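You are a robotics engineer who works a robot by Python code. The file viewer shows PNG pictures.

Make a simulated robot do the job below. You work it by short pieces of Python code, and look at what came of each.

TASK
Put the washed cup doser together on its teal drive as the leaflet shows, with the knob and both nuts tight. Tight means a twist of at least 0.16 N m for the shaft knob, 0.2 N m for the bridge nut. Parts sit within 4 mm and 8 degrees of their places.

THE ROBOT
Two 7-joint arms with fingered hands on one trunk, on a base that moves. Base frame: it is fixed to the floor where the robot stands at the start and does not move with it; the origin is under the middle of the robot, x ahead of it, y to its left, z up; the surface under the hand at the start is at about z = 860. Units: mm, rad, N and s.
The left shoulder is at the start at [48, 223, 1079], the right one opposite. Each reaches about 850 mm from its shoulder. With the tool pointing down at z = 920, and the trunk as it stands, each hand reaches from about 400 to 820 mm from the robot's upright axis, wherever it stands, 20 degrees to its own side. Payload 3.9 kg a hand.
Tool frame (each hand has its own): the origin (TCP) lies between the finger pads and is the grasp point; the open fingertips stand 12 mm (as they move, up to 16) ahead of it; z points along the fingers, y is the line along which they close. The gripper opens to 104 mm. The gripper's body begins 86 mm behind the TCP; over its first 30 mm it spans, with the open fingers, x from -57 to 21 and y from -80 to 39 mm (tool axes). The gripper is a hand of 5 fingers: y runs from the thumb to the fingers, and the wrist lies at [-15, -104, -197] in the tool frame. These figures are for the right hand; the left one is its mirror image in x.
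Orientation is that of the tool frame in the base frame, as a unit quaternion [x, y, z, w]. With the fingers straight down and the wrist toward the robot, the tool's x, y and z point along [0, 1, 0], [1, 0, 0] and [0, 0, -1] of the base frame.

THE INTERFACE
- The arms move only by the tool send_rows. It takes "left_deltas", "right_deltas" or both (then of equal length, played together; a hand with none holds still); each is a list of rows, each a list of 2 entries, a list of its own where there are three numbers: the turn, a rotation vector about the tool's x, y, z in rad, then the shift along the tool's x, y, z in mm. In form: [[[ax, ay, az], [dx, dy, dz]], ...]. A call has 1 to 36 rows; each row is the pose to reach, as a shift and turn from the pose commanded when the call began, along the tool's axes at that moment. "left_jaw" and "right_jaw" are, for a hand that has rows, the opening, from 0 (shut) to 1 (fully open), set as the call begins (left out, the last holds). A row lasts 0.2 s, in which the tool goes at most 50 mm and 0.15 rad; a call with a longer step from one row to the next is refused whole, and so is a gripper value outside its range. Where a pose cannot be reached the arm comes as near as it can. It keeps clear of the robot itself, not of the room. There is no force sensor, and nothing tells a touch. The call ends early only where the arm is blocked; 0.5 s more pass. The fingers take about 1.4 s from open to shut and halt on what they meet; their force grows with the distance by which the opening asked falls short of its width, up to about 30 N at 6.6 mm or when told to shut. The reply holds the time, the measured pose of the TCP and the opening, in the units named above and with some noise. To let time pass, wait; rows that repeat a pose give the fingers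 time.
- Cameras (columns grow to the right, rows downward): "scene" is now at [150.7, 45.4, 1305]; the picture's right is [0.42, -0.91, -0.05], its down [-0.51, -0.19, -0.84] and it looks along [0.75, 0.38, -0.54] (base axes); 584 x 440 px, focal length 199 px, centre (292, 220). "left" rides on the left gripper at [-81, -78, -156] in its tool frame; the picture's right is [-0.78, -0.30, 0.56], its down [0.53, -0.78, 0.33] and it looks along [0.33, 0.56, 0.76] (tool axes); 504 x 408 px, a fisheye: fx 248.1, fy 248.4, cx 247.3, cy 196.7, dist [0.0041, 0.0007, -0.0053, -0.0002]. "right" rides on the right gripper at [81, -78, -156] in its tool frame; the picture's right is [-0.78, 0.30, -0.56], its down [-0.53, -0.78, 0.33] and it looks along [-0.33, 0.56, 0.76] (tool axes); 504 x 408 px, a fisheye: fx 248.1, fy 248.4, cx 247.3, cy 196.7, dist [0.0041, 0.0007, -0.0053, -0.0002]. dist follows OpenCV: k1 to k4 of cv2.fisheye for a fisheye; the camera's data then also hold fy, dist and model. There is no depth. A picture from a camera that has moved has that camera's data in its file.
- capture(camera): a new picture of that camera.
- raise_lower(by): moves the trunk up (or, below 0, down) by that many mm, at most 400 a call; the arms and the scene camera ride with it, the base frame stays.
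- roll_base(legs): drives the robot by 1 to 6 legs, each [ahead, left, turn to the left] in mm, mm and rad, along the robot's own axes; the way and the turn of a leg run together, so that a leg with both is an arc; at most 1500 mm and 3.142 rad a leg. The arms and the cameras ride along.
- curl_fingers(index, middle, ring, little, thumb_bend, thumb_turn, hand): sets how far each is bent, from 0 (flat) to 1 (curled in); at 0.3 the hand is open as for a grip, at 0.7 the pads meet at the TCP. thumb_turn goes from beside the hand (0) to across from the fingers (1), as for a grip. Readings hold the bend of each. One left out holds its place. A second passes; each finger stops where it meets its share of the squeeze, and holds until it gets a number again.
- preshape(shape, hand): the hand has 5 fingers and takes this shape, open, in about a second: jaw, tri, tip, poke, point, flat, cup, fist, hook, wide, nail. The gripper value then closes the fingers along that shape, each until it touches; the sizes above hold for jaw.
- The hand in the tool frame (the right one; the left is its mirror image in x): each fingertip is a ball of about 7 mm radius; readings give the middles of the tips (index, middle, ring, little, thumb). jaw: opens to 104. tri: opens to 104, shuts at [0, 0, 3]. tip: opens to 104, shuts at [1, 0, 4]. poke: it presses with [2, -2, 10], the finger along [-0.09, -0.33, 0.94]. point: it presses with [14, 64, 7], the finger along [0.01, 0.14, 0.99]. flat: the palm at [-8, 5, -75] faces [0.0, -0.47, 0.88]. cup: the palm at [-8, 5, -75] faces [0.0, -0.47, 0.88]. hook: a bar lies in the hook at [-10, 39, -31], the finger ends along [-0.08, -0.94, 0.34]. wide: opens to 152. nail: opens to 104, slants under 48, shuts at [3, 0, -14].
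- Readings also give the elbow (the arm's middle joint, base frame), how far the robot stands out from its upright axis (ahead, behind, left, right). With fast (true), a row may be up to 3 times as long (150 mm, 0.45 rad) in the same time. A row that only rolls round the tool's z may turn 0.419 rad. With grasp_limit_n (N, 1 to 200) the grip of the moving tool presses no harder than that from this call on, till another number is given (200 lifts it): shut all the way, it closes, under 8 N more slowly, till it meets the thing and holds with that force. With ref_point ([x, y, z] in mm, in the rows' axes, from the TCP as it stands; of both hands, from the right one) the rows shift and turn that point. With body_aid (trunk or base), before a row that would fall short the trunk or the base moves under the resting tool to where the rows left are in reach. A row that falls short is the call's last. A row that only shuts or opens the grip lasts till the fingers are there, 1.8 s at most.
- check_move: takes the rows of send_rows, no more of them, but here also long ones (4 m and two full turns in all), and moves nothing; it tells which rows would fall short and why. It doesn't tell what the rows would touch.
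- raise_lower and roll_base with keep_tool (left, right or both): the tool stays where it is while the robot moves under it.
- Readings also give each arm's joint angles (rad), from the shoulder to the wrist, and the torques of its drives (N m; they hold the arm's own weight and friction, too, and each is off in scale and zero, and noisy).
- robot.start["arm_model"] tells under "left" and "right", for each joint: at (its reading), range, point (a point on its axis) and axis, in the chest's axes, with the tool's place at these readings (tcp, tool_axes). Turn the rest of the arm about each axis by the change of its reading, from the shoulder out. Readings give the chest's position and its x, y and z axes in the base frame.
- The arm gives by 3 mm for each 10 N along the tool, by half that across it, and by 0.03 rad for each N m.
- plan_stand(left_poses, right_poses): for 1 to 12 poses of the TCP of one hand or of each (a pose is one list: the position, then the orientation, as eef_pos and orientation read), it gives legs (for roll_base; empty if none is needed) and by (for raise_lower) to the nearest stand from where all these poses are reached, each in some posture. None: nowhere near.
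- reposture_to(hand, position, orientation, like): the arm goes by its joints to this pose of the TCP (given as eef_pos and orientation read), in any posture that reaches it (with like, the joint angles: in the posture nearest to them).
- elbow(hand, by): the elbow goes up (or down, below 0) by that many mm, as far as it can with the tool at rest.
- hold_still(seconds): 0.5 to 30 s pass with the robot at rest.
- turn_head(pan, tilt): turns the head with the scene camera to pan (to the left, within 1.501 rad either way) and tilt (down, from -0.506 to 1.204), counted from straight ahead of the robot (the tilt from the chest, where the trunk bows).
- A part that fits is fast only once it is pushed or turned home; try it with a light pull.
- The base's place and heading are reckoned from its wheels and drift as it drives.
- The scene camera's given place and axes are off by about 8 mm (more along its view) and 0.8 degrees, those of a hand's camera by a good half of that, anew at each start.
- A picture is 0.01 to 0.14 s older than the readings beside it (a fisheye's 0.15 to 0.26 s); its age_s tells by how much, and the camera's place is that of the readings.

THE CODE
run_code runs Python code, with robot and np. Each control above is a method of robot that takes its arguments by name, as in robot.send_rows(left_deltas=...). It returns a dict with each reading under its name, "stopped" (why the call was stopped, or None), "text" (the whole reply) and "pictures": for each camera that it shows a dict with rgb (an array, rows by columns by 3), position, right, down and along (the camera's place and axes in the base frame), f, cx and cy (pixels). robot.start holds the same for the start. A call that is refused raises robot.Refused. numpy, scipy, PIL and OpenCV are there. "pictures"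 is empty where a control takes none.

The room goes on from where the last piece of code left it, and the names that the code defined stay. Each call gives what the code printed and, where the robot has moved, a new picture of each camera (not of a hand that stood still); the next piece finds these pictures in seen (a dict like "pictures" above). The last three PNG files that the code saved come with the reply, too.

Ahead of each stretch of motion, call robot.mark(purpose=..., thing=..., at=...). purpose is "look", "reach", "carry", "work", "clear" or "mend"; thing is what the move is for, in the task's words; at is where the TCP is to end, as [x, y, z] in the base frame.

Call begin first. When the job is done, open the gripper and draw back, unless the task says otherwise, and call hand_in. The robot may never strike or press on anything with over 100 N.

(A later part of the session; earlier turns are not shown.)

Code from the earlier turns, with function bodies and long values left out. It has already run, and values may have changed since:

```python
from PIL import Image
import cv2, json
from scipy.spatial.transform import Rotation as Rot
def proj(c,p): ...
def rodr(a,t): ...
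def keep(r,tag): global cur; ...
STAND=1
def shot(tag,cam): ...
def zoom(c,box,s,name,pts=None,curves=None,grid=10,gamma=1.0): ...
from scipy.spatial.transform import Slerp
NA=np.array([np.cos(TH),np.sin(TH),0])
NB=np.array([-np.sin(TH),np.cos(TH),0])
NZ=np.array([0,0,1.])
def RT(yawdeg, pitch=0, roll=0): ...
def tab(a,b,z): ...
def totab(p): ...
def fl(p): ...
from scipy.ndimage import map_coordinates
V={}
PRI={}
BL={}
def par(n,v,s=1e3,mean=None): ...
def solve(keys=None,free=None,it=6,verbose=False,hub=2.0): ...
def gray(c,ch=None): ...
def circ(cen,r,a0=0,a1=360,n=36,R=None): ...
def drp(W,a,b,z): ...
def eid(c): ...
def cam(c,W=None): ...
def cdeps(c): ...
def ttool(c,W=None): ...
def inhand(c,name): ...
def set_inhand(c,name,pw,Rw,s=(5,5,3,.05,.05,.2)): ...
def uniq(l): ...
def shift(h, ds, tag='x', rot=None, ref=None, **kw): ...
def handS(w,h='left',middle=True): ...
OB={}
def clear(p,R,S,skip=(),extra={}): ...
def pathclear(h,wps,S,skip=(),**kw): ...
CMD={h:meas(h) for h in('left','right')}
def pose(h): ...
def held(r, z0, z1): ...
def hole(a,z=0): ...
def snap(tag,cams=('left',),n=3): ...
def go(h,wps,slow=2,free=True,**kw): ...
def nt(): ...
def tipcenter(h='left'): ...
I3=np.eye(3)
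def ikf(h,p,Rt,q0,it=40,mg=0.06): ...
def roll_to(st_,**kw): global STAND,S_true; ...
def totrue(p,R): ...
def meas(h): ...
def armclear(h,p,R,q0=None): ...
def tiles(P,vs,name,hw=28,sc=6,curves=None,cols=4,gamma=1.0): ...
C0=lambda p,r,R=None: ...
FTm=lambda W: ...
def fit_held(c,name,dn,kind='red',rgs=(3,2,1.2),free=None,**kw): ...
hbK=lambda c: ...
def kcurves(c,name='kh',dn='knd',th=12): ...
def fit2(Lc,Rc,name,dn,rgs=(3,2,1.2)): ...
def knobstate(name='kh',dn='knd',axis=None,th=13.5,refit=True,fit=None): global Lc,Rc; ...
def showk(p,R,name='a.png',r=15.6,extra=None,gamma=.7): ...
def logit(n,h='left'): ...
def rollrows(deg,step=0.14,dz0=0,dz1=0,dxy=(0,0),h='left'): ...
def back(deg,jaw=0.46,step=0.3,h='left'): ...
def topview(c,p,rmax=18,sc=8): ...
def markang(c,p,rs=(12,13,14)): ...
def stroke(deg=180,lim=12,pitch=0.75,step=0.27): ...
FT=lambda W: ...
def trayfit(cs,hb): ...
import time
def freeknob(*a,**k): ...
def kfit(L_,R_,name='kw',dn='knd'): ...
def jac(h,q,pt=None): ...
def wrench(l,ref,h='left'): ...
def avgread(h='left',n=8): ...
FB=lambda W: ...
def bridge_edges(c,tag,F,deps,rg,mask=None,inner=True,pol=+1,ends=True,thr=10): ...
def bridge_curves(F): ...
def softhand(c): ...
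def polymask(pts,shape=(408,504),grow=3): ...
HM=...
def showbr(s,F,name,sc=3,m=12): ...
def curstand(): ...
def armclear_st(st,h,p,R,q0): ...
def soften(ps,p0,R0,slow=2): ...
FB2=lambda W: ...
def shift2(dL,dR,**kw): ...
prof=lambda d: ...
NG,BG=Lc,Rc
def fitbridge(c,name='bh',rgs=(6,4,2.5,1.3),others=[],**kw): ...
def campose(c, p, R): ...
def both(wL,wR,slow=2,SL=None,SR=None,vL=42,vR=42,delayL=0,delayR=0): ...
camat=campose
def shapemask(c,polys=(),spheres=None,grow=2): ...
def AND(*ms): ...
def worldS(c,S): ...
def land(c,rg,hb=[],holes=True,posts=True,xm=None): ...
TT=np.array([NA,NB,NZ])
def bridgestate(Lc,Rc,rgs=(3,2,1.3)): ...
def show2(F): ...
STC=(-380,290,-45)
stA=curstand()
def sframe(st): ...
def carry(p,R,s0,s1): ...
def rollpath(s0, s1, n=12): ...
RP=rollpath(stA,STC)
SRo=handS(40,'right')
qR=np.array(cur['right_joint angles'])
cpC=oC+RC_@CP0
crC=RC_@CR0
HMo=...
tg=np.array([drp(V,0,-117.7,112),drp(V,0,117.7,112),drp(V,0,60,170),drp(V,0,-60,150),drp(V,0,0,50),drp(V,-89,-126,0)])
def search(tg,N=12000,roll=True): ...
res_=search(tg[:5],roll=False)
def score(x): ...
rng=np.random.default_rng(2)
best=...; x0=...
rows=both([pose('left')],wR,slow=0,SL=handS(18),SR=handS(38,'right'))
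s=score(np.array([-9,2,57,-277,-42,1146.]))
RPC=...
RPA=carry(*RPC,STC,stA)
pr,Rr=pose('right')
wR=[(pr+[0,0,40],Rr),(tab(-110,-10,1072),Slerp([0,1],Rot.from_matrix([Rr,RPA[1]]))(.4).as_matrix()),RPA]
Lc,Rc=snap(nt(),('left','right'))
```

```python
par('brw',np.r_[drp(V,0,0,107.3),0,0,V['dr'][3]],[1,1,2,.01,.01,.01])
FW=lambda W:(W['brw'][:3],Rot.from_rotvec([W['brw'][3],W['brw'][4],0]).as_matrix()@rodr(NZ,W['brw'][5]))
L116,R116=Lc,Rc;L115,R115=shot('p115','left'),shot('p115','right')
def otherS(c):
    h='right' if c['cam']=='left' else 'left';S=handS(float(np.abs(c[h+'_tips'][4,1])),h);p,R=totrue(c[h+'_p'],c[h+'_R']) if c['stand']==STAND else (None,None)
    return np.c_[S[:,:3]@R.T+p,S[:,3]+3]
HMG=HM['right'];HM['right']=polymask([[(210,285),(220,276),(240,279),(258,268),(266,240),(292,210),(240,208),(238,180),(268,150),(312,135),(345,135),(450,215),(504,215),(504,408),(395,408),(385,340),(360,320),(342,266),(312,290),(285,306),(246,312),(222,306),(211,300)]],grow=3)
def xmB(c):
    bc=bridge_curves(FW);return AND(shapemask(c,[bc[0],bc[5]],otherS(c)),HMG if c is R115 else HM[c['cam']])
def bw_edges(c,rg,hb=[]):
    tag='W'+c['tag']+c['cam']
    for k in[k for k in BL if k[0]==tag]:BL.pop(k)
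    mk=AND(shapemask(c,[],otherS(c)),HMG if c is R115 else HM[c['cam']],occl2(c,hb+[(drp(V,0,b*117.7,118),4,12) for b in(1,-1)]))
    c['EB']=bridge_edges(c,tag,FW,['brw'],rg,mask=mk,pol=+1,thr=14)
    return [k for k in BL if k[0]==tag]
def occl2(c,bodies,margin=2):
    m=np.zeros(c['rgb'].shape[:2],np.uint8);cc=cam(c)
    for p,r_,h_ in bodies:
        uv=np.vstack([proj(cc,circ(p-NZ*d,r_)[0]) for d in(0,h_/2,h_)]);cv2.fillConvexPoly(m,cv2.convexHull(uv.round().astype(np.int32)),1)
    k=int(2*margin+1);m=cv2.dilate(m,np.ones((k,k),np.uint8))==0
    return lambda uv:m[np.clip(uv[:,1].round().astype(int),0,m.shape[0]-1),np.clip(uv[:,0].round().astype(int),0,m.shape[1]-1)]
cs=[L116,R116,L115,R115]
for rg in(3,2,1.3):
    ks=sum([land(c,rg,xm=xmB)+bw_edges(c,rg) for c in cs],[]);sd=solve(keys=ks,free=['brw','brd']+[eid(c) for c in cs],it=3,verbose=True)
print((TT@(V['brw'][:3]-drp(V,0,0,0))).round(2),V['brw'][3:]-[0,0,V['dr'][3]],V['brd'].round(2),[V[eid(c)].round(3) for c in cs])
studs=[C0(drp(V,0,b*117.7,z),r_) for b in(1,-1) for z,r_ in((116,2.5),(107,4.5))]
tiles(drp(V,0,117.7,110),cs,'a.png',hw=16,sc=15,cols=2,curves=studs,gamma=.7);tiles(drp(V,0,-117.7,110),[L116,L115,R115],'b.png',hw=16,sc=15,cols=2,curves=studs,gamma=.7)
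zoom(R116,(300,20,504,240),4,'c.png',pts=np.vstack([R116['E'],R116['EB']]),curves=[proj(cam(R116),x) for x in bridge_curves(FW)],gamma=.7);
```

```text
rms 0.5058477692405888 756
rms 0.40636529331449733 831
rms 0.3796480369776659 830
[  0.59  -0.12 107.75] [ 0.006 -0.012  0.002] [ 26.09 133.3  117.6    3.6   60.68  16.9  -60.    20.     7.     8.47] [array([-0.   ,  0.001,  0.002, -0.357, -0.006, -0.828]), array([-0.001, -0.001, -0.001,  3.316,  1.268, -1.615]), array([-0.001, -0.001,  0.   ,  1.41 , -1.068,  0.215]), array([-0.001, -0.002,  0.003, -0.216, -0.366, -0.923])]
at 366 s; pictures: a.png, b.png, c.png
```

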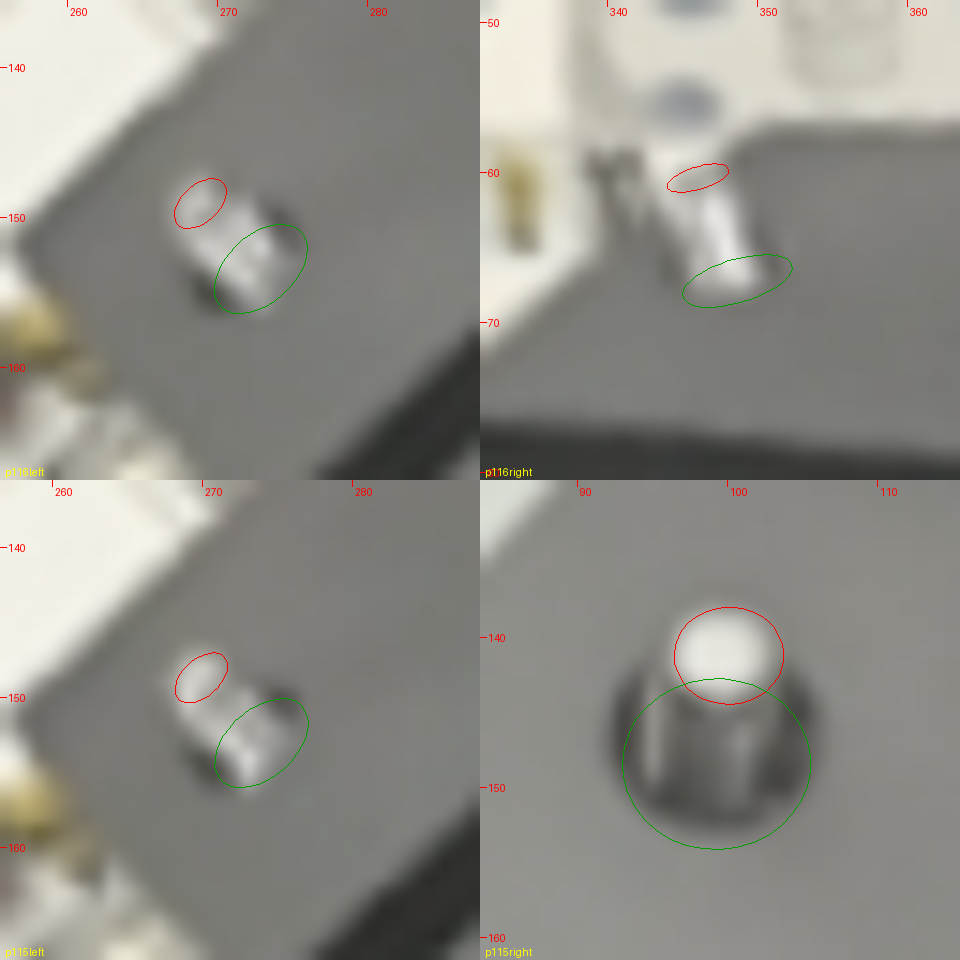

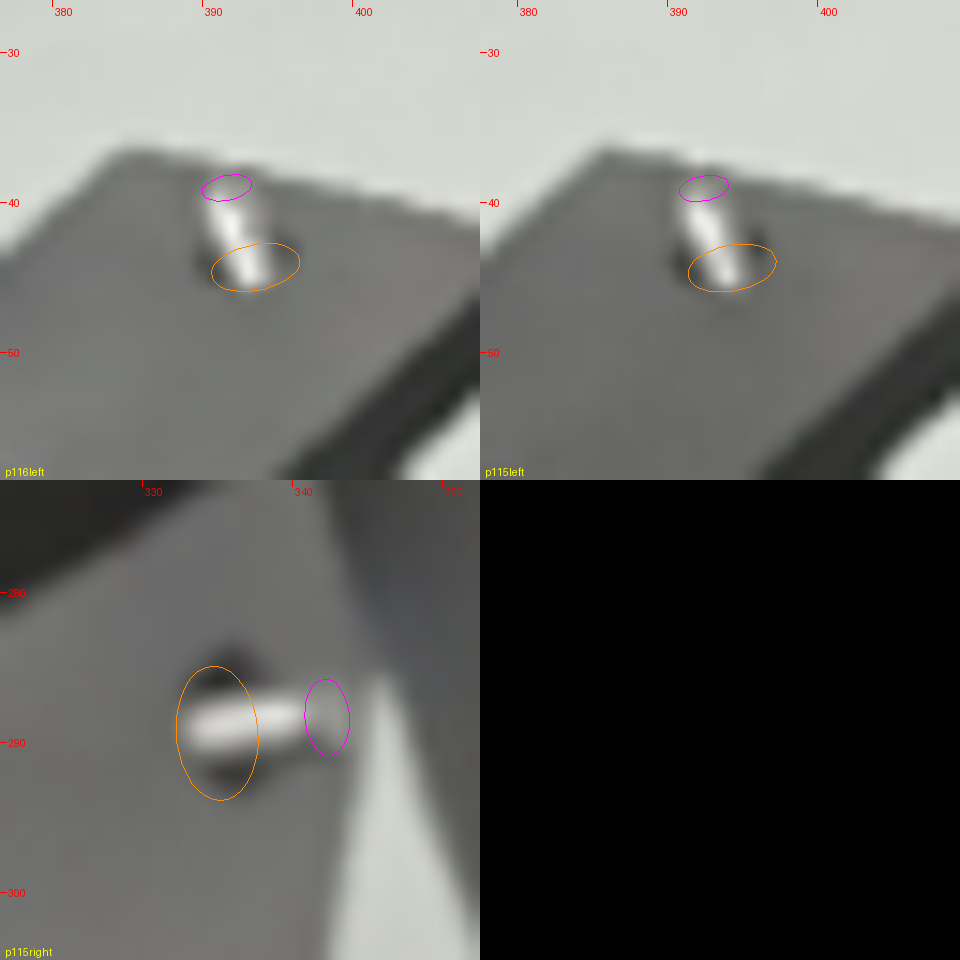

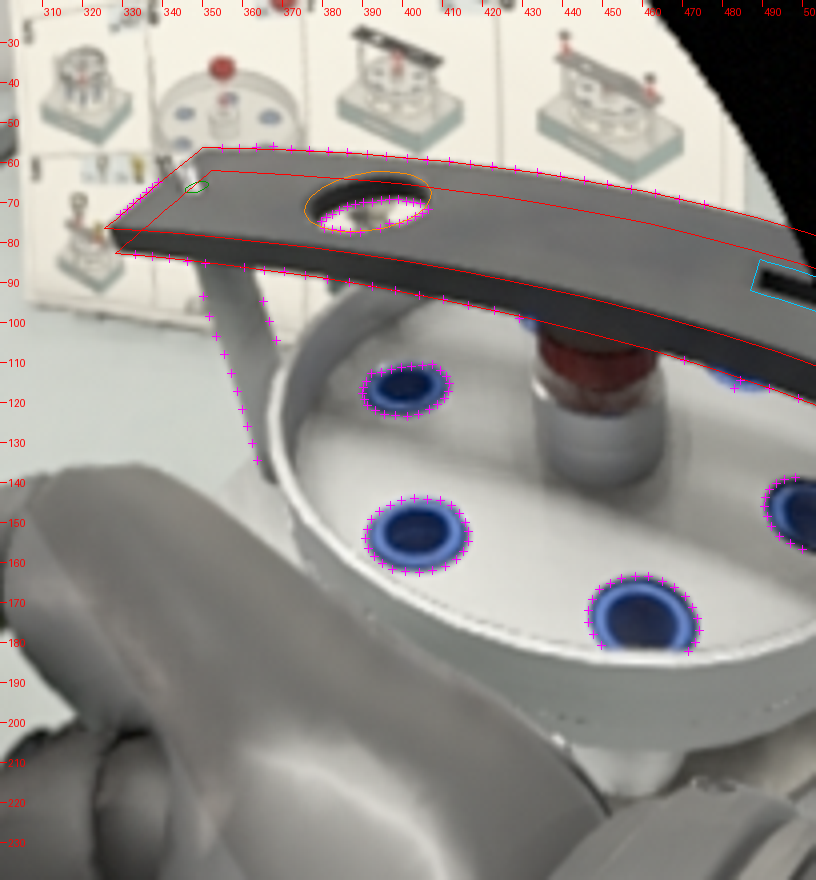

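```python
V['brd'][3]=4.5;V['brd'][6:9]=[-59.7,19.1,6.0];PRI['brd']=(V['brd'].copy(),np.full(10,.3));PRI['brw']=(V['brw'].copy(),np.array([.3,.3,.3,.003,.003,.002]))
OB['bridge']=('b',drp(V,0,0,103.7),rodr(NZ,V['dr'][3]),np.array([26,133,4.3]))
print([('%.0f%s'%clear(*carry(*pose('right'),stA,s),handS(42,'right'))) for s in RP])
robot.mark(purpose='carry',thing='bridge nut',at=fl(drp(V,0,-117.7,126)))
r=roll_to(STC)
time.sleep(.4);Lc,Rc,Sc=snap(nt(),('left','right','scene'))
ov=lambda c:[proj(cam(c),x) for x in bridge_curves(FW)+studs+[C0(hole(a,41),13) for a in range(30,360,60)]]
zoom(Lc,(0,0,504,408),2,'a.png',curves=ov(Lc),grid=50);zoom(Rc,(0,0,504,408),2,'b.png',curves=ov(Rc),grid=50);
```

```text
['34rim12', '36rim12', '39rim12', '42rim13', '44rim13', '47rim13', '47rim11', '45rim11', '42rim11', '40rim11', '39rim11', '37rim11']
leg [ 38.354 267.441] -0.7972227053141077
None [75.1, 402.1, -0.467] [-379.  296.    0.] [450.0, 416.0, 520.0, 565.0] [array([ -17.,   96., 1065.]), array([-167.,   77., 1008.])]
at 369 s; pictures: scene, right, left, a.png, b.png
```

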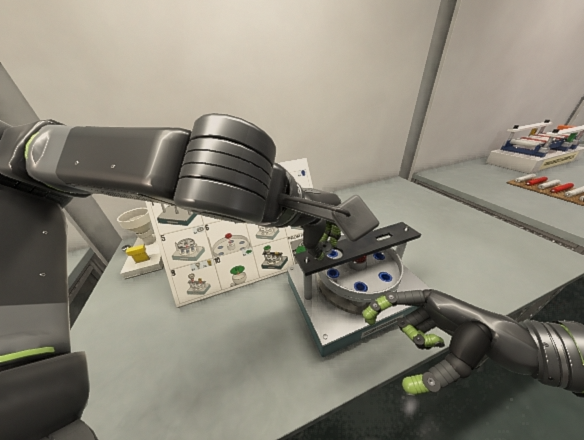

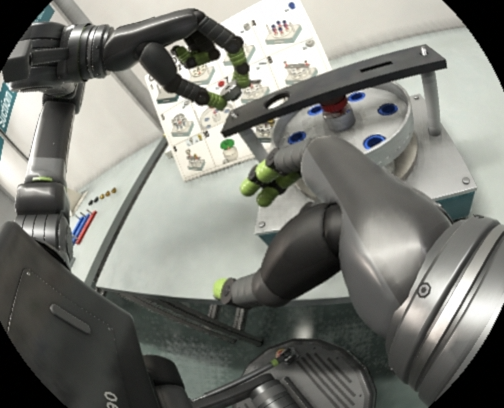

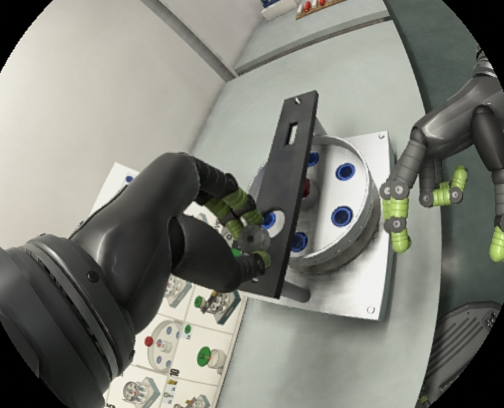

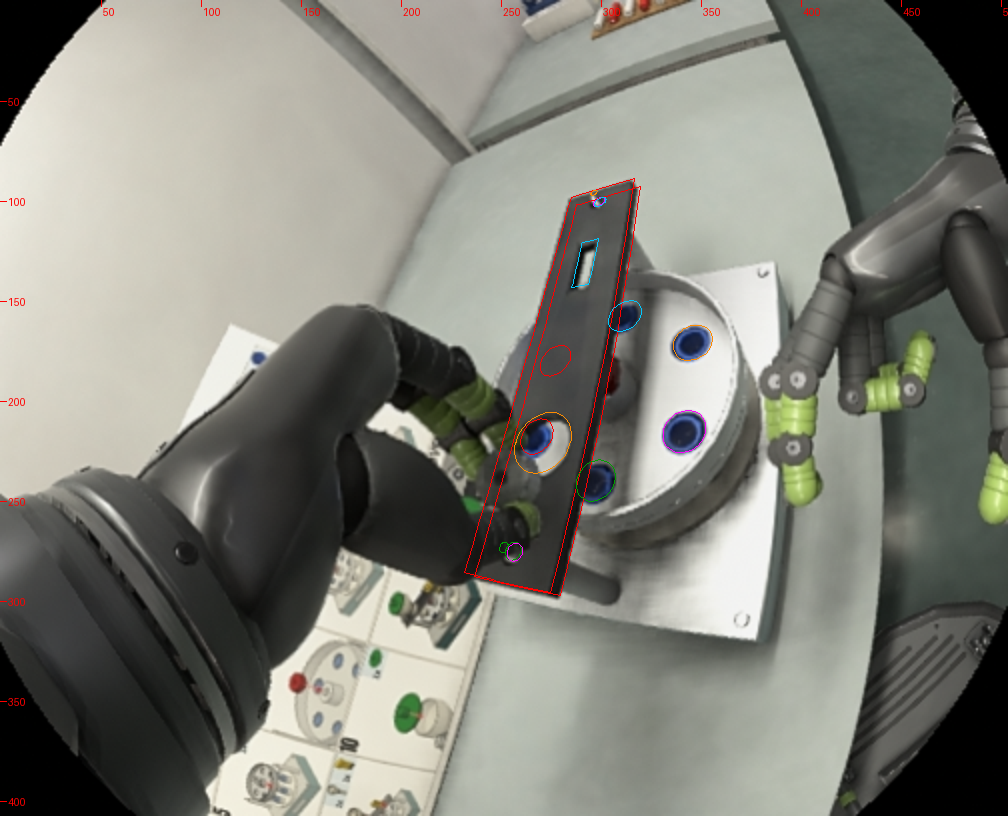

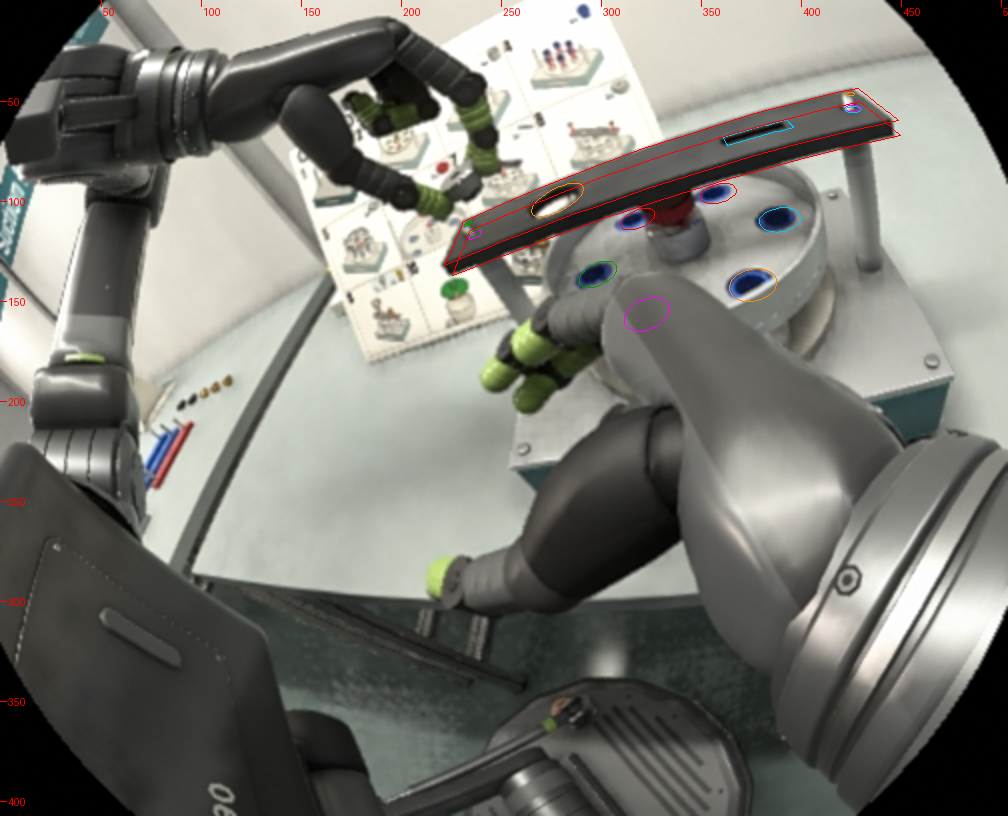

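```python
def locall(cs,hb=[],rgs=(3,2,1.3),stand=False,freebr=False,quiet=False):
    sN='s%d'%STAND
    for rg in rgs:
        with np.errstate(all='ignore'):ks=sum([land(c,rg,hb=hb,xm=xmB)+bw_edges(c,rg,hb) for c in cs],[])
        sd=solve(keys=ks,free=[sN]*stand+['brw']*freebr+[eid(c) for c in cs],it=3)
    for c in cs:
        f=np.concatenate([BL[k][1](V) for k in ks if k[0][1:]==c['tag']+c['cam']])
        if not quiet:print(c['tag'],c['cam'],'e',V[eid(c)].round(3),'sd',sd[eid(c)][3:].round(2),'n',len(f),'rms %.2f'%np.sqrt(np.mean(f**2)),'true-cmd',(TT@(ttool(c)[0]-pose(c['cam'])[0])).round(1))
    if stand:
        print(V[sN])
        for h in CMD:CMD[h]=meas(h)
    return ks
locall([Lc,Rc],hb=[(ttool(Lc)[0],14,14)],rgs=(4,3,2,1.3),stand=True)
p,R=ttool(NG);set_inhand(NG,'nh',np.r_[p[:2],872.9],I3,s=(2,2,1,.04,.04,1e-4));V['nh'][:2]=[-1.3,-0.5];print(V['nh'])
def ncurves(F,th=(9,13),rb=7):
    p,R=F(V);return [C0(p,12.2,R),C0(p,3.1,R),C0(p-R[:,2]*th[0],12.2,R),C0(p-R[:,2]*th[1],rb,R)]
Fn=inhand(Lc,'nh');pn=Fn(V)[0]
tiles(pn,[Lc,Rc],'a.png',hw=22,sc=11,cols=2,curves=ncurves(Fn),gamma=.7);tiles(pn,[Lc,Rc],'b.png',hw=22,sc=11,cols=2,gamma=.7)
Fn6=inhand(L116,'nh');tiles(Fn6(V)[0],[L116,R116],'c.png',hw=22,sc=11,cols=2,curves=ncurves(Fn6),gamma=.7)
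```

```text
p117 left e [-0.002  0.001 -0.002 -0.461  0.618 -0.458] sd [0.72 0.73 0.25] n 221 rms 0.50 true-cmd [ 0.2 -1.8 -1.2]
p117 right e [-0.001  0.003  0.001  1.173 -0.685 -1.971] sd [0.72 0.73 0.24] n 250 rms 0.63 true-cmd [ 0.  -1.7 -0.2]
[-4.256  0.981 -0.004]
[-1.3   -0.5   -0.761  0.     0.     3.061]
at 369 s; pictures: a.png, b.png, c.png
```

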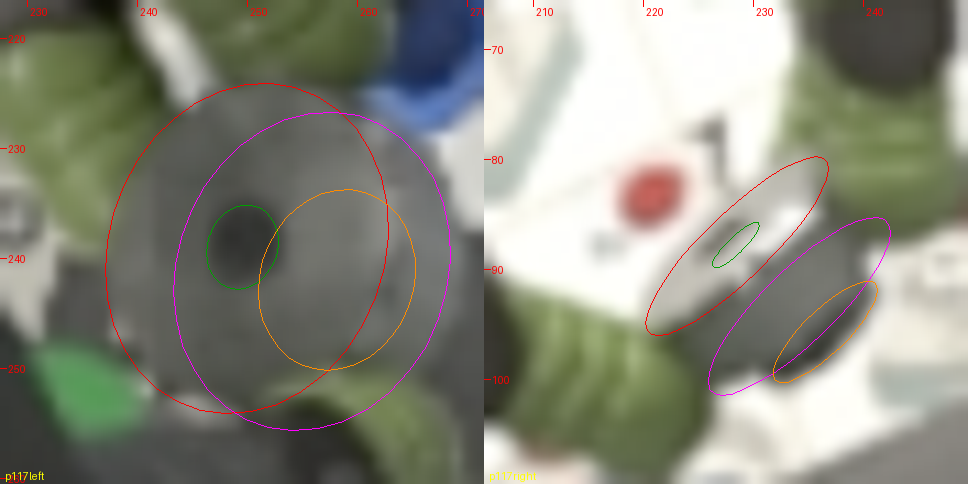

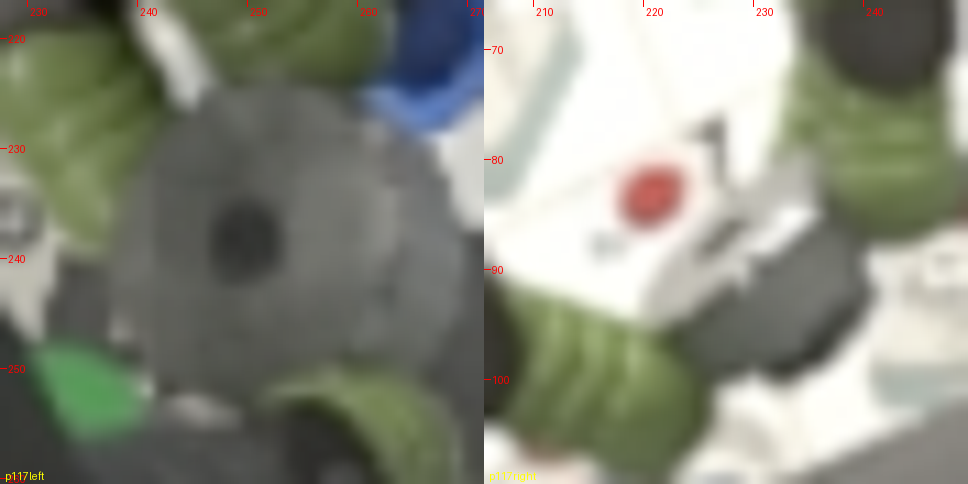

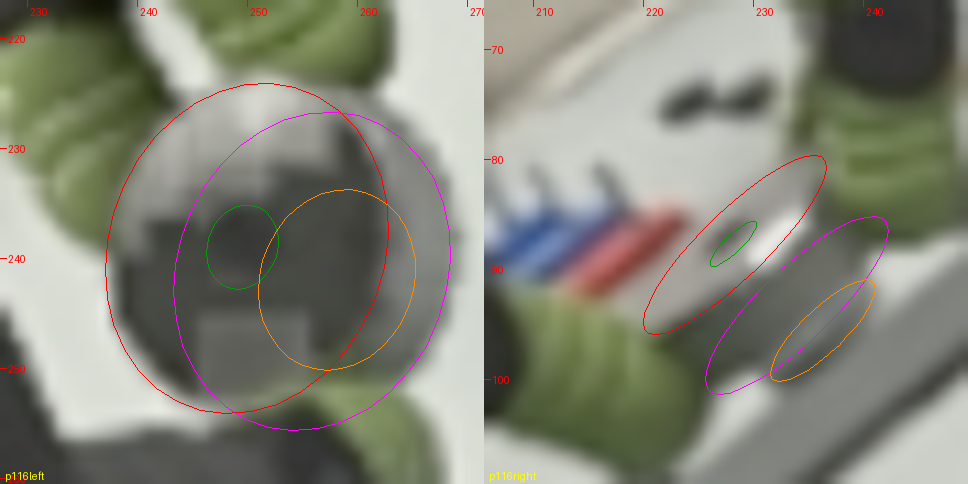

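```python
YS=20;AXR=drp(V,0,-117.7,0);AXL=drp(V,-0.1,118.1,0)
Rh=RT(YS);ph=AXR+NZ*(116.3+13+11)-Rh@V['nh'][:3]
SN=np.vstack([handS(18),held(12.3,-1,13)])
p0,R0=pose('left')
w2=[(tab(-5,-10,1078),Slerp([0,1],Rot.from_matrix([R0,Rh]))(.45).as_matrix()),(ph+[0,0,20],Slerp([0,1],Rot.from_matrix([R0,Rh]))(.93).as_matrix()),(ph,Rh)]
pathclear('left',w2,SN);rows=both(w2,[pose('right')],slow=2,SL=SN,SR=handS(43,'right'));print([armclear('left',*w_)[::2] for w_ in w2])
go('left',w2,slow=2);logit('hn')
time.sleep(.4);Lc,Rc=snap(nt(),('left','right'));print(cur['left_fingertips'],tipcenter())
Fn=inhand(Lc,'nh');locall([Lc,Rc],hb=[(Fn(V)[0],13.5,13)]);pn,Rn=Fn(V);print((TT@(pn-AXR)).round(2))
tiles(pn-NZ*12,[Lc,Rc],'a.png',hw=28,sc=9,cols=2,curves=ncurves(Fn)+studs,gamma=.7);tiles(pn-NZ*12,[Lc,Rc],'b.png',hw=28,sc=9,cols=2,gamma=.7)
```

```text
clear 25 27 29 32 35 37 37 36 35 31 23 11postRs 4postRs
apart [93, 89, 84, 83, 87, 94, 101, 107, 109, 118, 132, 135, 135, 135, 135] every row is in reach
[((np.float64(198.21988823931136), 'postLs'), array([ 2.43,  0.34, -1.78,  1.84,  1.5 , -1.6 ,  1.81])), ((np.float64(157.86406788679307), 'bridge'), array([ 2.28, -0.2 , -1.88,  0.9 ,  1.65, -1.89,  1.94])), ((np.float64(146.06202120165088), 'bridge'), array([ 2.23, -0.22, -1.9 ,  0.86,  1.67, -1.92,  2.02]))]
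left tab [   1.4 -115.6 1053. ] yaw 19.8 err [1.6 0.5 0.1] rot [-0.001  0.002 -0.003] gap 16.0 t 373.0
hn tau [16.71, 2.36, 5.41, -2.49, -0.76, -0.18, 0.04] q [2.16, -0.21, -1.77, 0.86, 1.53, -1.98, 2.02] allow [3.142, -0.175]
[[-8.8, 15.2, 3.9], [9.6, 13.3, 4.4], [24.8, -4.7, -64.4], [37.3, -5.6, -69.9], [0.1, -18.1, 3.0]] (array([-1.132, -0.59 ]), np.float64(17.553276368523633))
p118 left e [ 0.003  0.002 -0.001 -1.802 -2.23   0.146] sd [0.19 0.24 0.37] n 75 rms 0.76 true-cmd [-2.1 -0.1  0. ]
p118 right e [-0.001  0.001  0.001 -0.049 -1.226 -2.045] sd [0.18 0.29 0.24] n 242 rms 0.66 true-cmd [-1.  -0.7 -0.4]
[ -1.69   0.05 140.35]
at 373 s; pictures: scene, left, a.png, b.png
```

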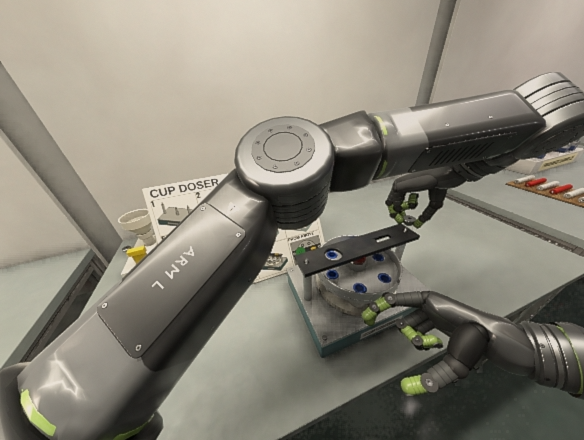

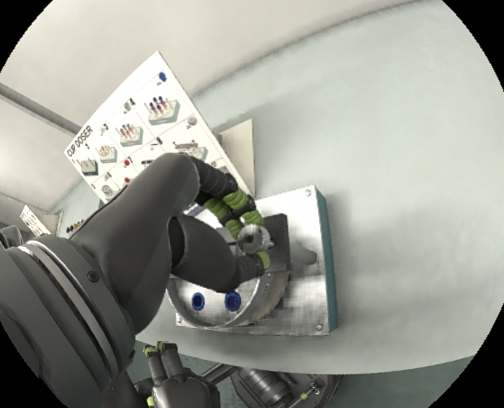

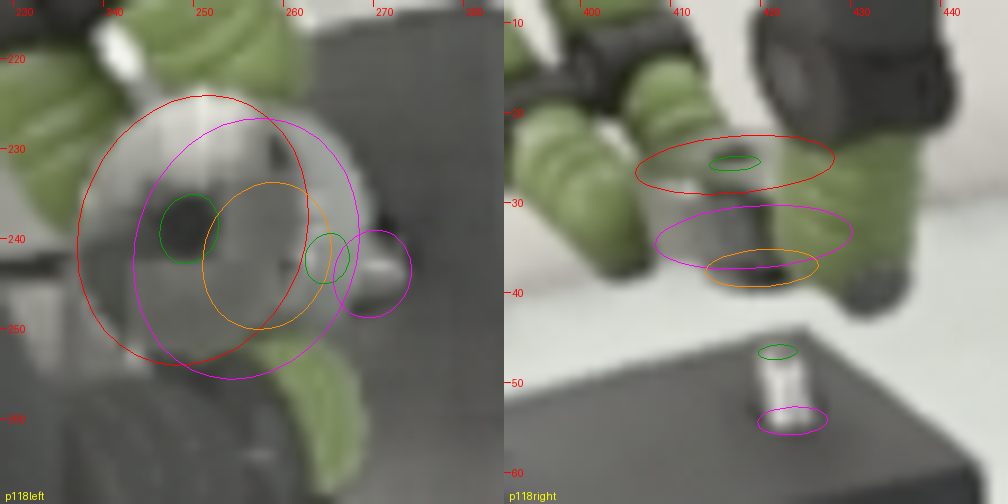

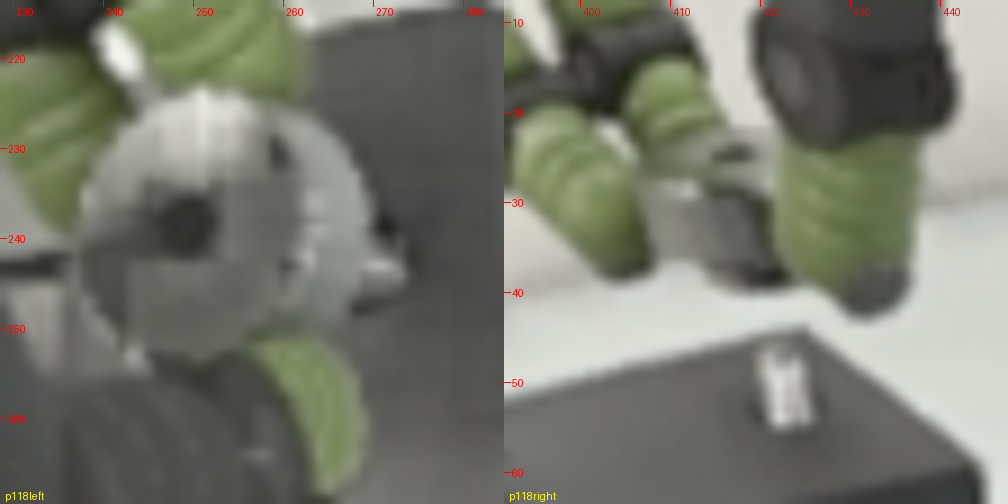

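```python
from scipy.ndimage import gaussian_filter
def blob(c,uv,r=3.0,search=2.5,dark=True,ch=None,aniso=(1,1)):
    im=gray(c,ch);s=0.62*r
    d=gaussian_filter(im,(s*aniso[1],s*aniso[0]))-gaussian_filter(im,(1.7*s*aniso[1],1.7*s*aniso[0]));d=d if dark else -d
    g=np.arange(-search,search+.01,.1);U,W_=np.meshgrid(uv[0]+g,uv[1]+g);I=map_coordinates(d,[W_,U],order=3);k=np.unravel_index(I.argmin(),I.shape)
    return np.array([U[k],W_[k]]),round(float(I[k]),1)
def nutfit(Lc,Rc,ax,name='nh',useR=True,uvL=None,uvR=None,th=14.5):
    F=inhand(Lc,name);PRI[name]=(V[name].copy(),np.array([1,1,1,.01,.01,1e-4]))
    ks=locall([Lc,Rc],hb=[(F(V)[0],13.5,14)],quiet=True)
    pL=proj(cam(Lc),F(V)[0]);pR=proj(cam(Rc),F(V)[0])
    a,sa=blob(Lc,pL,3.2) if uvL is None else(np.array(uvL),0);b,sb=blob(Rc,pR,1.5,2.0,aniso=(1.5,.7)) if uvR is None else(np.array(uvR),0)
    print('hole L',a.round(1),(a-pL).round(1),sa,'R',b.round(1),(b-pR).round(1),sb)
    BL[('nut','L')]=(uniq(cdeps(Lc)+[name]),lambda W:(proj(cam(Lc,W),F(W)[0])-a)/.25);k2=[('nut','L')]
    if useR:BL[('nut','R')]=(uniq(cdeps(Lc)+cdeps(Rc)+[name]),lambda W:(proj(cam(Rc,W),F(W)[0])-b)/.35);k2.append(('nut','R'))
    solve(keys=ks+k2,free=[name,eid(Lc),eid(Rc)],it=3);p,R=F(V)
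    print(name,V[name][:3].round(2),'res',[BL[k][1](V).round(1) for k in k2],'top',(TT@(p-ax)).round(2),'bottom',(TT@(p-R[:,2]*th-ax)).round(2),'true-cmd',(TT@(ttool(Lc)[0]-pose('left')[0])).round(1))
    return F
def shown(F,name='a.png',hw=24,dz=8):
    p=F(V)[0]-NZ*dz;ims=[]
    for cv in(ncurves(F,(10,14.5))+studs,None):
        for c in(Lc,Rc):
            u,v=proj(cam(c),p);ims.append(zoom(c,(round(u)-hw,round(v)-hw,round(u)+hw,round(v)+hw),10,None,curves=cv and[proj(cam(c),x) for x in cv],gamma=.7))
    w=ims[0].width;o=Image.new('RGB',(2*w,2*w))
    for i,im in enumerate(ims):o.paste(im,(i%2*w,i//2*w))
    o.save(name)
Fn=nutfit(Lc,Rc,AXR);shown(Fn,dz=12)
zoom(Lc,(170,170,350,350),5,'b.png',pts=np.vstack([Lc['E'],Lc['EB']]),curves=[proj(cam(Lc),x) for x in bridge_curves(FW)],gamma=.7);
```

```text
hole L [249.1 237.6] [-0.4 -1.3] -19.8 R [417.2  24.8] [ 0.  -0.9] -19.3
nh [-1.78  0.2  -1.52] res [array([0.3, 0.3]), array([-0.6, -0. ])] top [ -0.9   -0.23 141.14] bottom [ -0.95  -0.16 126.64] true-cmd [-2.1 -0.1  0.1]
at 373 s; pictures: a.png, b.png
```

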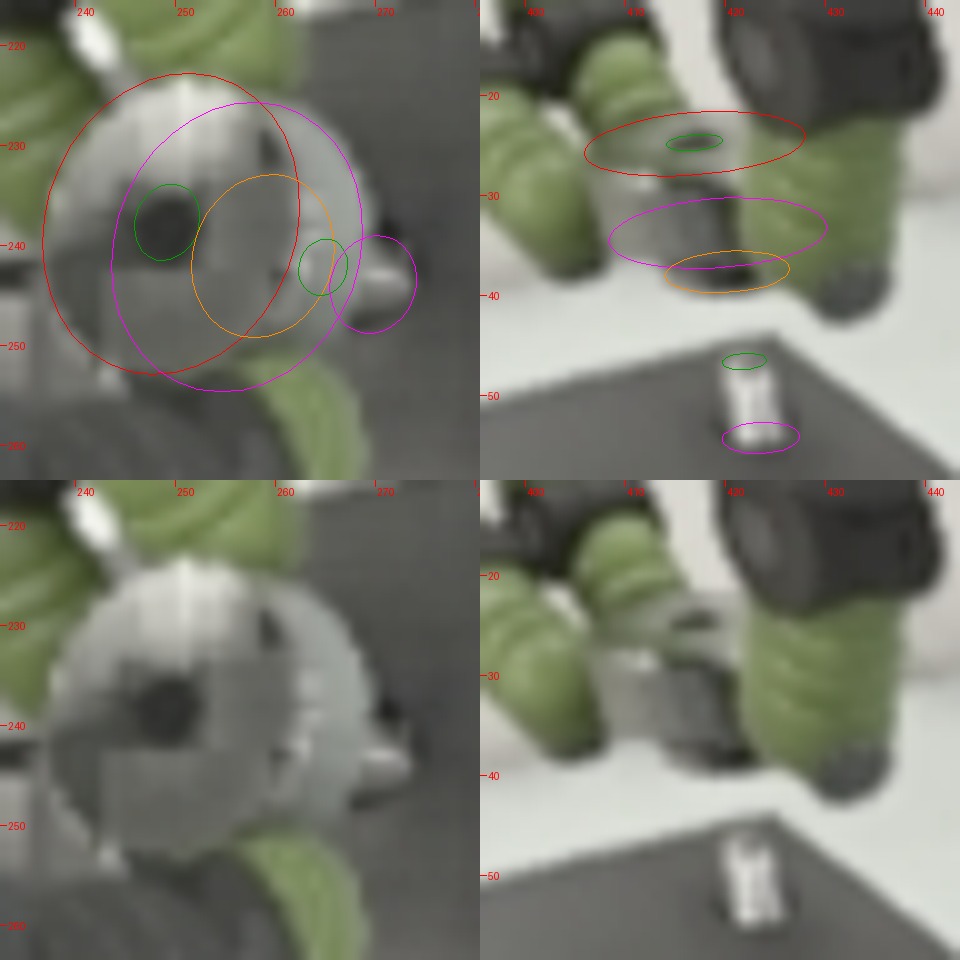

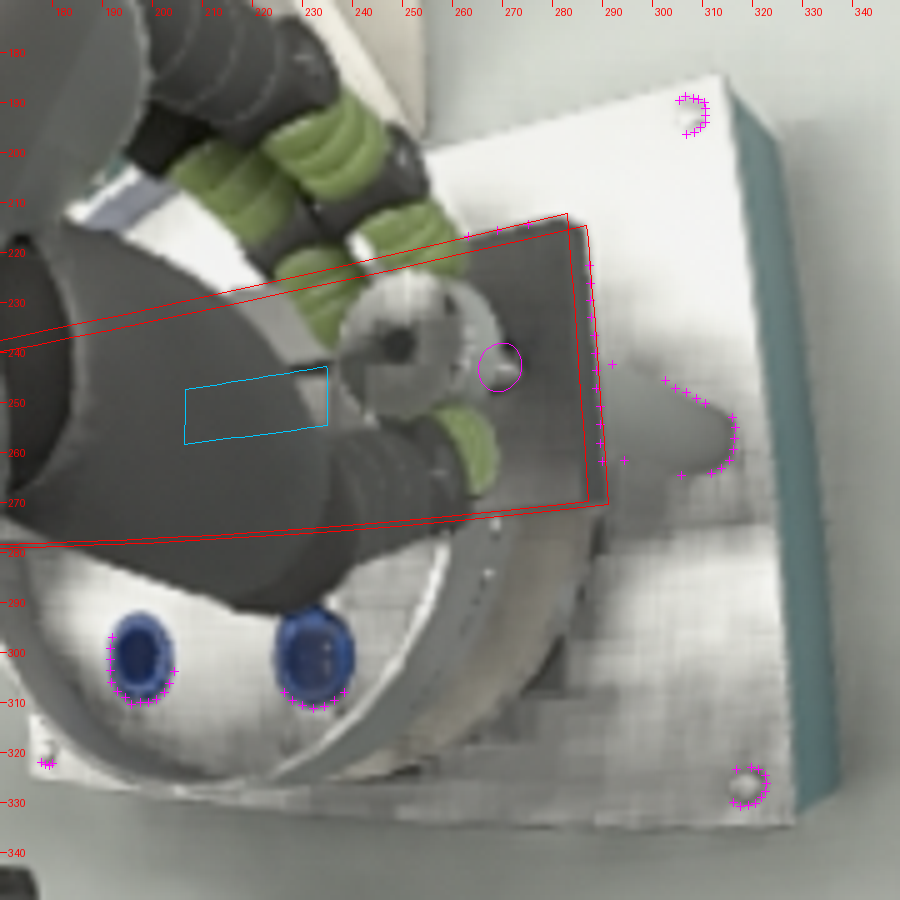

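```python
HML_open=HM['left']
HML_closed=polymask([[(0,245),(70,232),(165,150),(192,152),(236,174),(256,200),(263,220),(270,236),(270,264),(258,277),(237,284),(228,294),(200,286),(172,275),(135,335),(130,408),(0,408)]],grow=2);HM['left']=HML_closed
V['nh'][:3]=[-1.6,-0.5,-1.5]
d=0.9*NA+0.1*NB-8.2*NZ
shift('left',[d*[.8,.8,.5],d*[1,1,.9],d],free=True);logit('n')
time.sleep(.4);Lc,Rc=snap(nt(),('left','right'));Fn=nutfit(Lc,Rc,AXR);shown(Fn,dz=10)
```

```text
left tab [   2.2 -115.6 1045.3] yaw 19.8 err [1.1 0.3 0.6] rot [ 0.     0.001 -0.002] gap 16.0 t 373.9
n tau [15.97, 1.68, 5.21, -2.96, -0.77, -0.15, -0.01] q [2.15, -0.2, -1.77, 0.88, 1.52, -1.97, 2.03] allow [3.316, -0.175]
hole L [248.8 237.4] [-0.5 -1.2] -18.3 R [416.   31.2] [-0.7 -0.5] -16.8
nh [-1.69  0.45 -1.84] res [array([-0. ,  0.1]), array([0.2, 0.1])] top [  1.76   1.72 133.57] bottom [  1.72   1.8  119.07] true-cmd [-0.8  1.5  0.2]
at 374 s; pictures: scene, left, a.png
```

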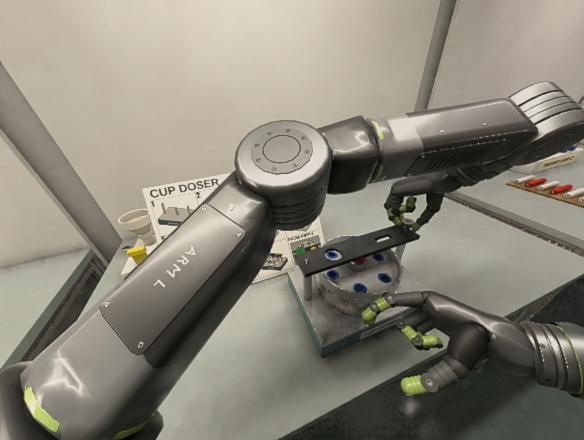

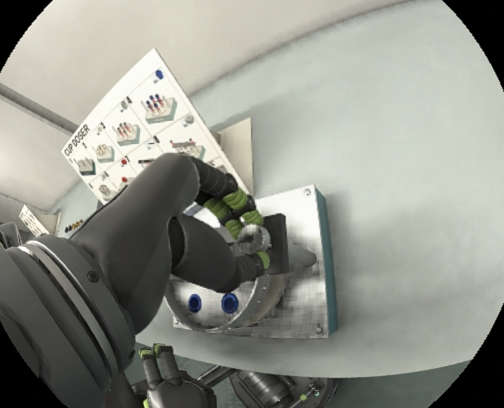

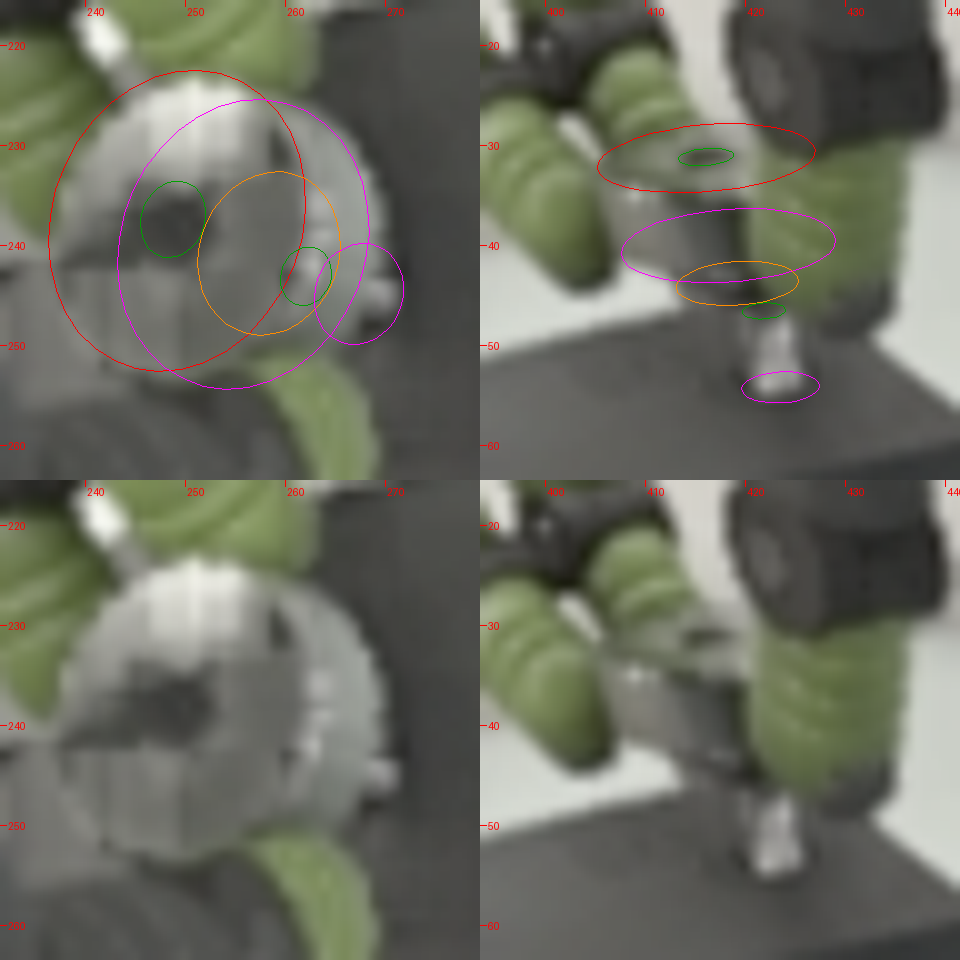

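```python
Fn=nutfit(shot('p118','left'),shot('p118','right'),AXR,uvL=(249.7,238.4))
Fn=nutfit(Lc,Rc,AXR,uvL=(249.7,238.4));shown(Fn,dz=10)
```

```text
hole L [249.7 238.4] [0.9 1. ] 0 R [417.2  24.7] [0.6 0.2] -19.3
nh [-1.93 -0.44 -1.49] res [array([-0.4, -0.3]), array([0.4, 0.2])] top [ -1.53  -0.48 141.16] bottom [ -1.58  -0.41 126.66] true-cmd [-3.4 -0.2  8.2]
hole L [249.7 238.4] [0.1 0.1] 0 R [416.   31.2] [-0.9 -0.4] -16.8
nh [-1.92 -0.46 -1.56] res [array([-0.6, -0.3]), array([2.2, 0.5])] top [  1.02   1.21 133.42] bottom [  0.98   1.28 118.92] true-cmd [-0.8  1.5  0.3]
at 374 s; pictures: a.png
```

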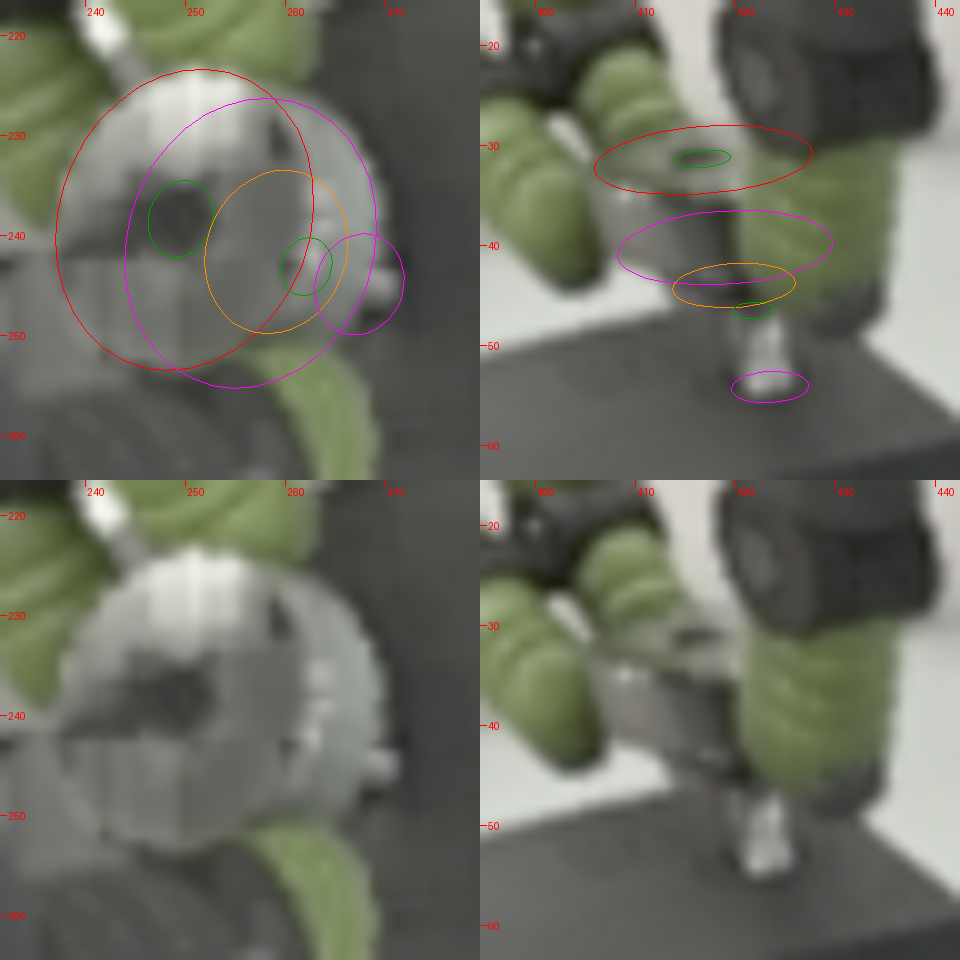

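```python
d=-0.6*NA-1.3*NB-1.7*NZ
shift('left',[d*[1,1,.5],d],free=False);logit('n')
time.sleep(.4);Lc,Rc=snap(nt(),('left','right'));Fn=nutfit(Lc,Rc,AXR,uvL=(249.7,238.4));shown(Fn,dz=10)
```

```text
left tab [   2.2 -116.4 1043.7] yaw 19.8 err [1.4 0.7 0.5] rot [ 0.     0.001 -0.002] gap 16.0 t 374.5
n tau [16.23, 2.07, 5.1, -2.69, -0.8, -0.13, 0.03] q [2.15, -0.2, -1.77, 0.87, 1.52, -1.97, 2.03] allow [3.142, -0.175]
hole L [249.7 238.4] [0.1 0.1] 0 R [417.4  31.6] [-0.8 -0.6] -20.4
nh [-2.02 -0.55 -1.76] res [array([-0.6, -0.3]), array([2.1, 0.6])] top [  0.75  -0.07 132.76] bottom [  0.69  -0.01 118.26] true-cmd [-0.4  1.6  1.2]
at 374 s; pictures: scene, a.png
```

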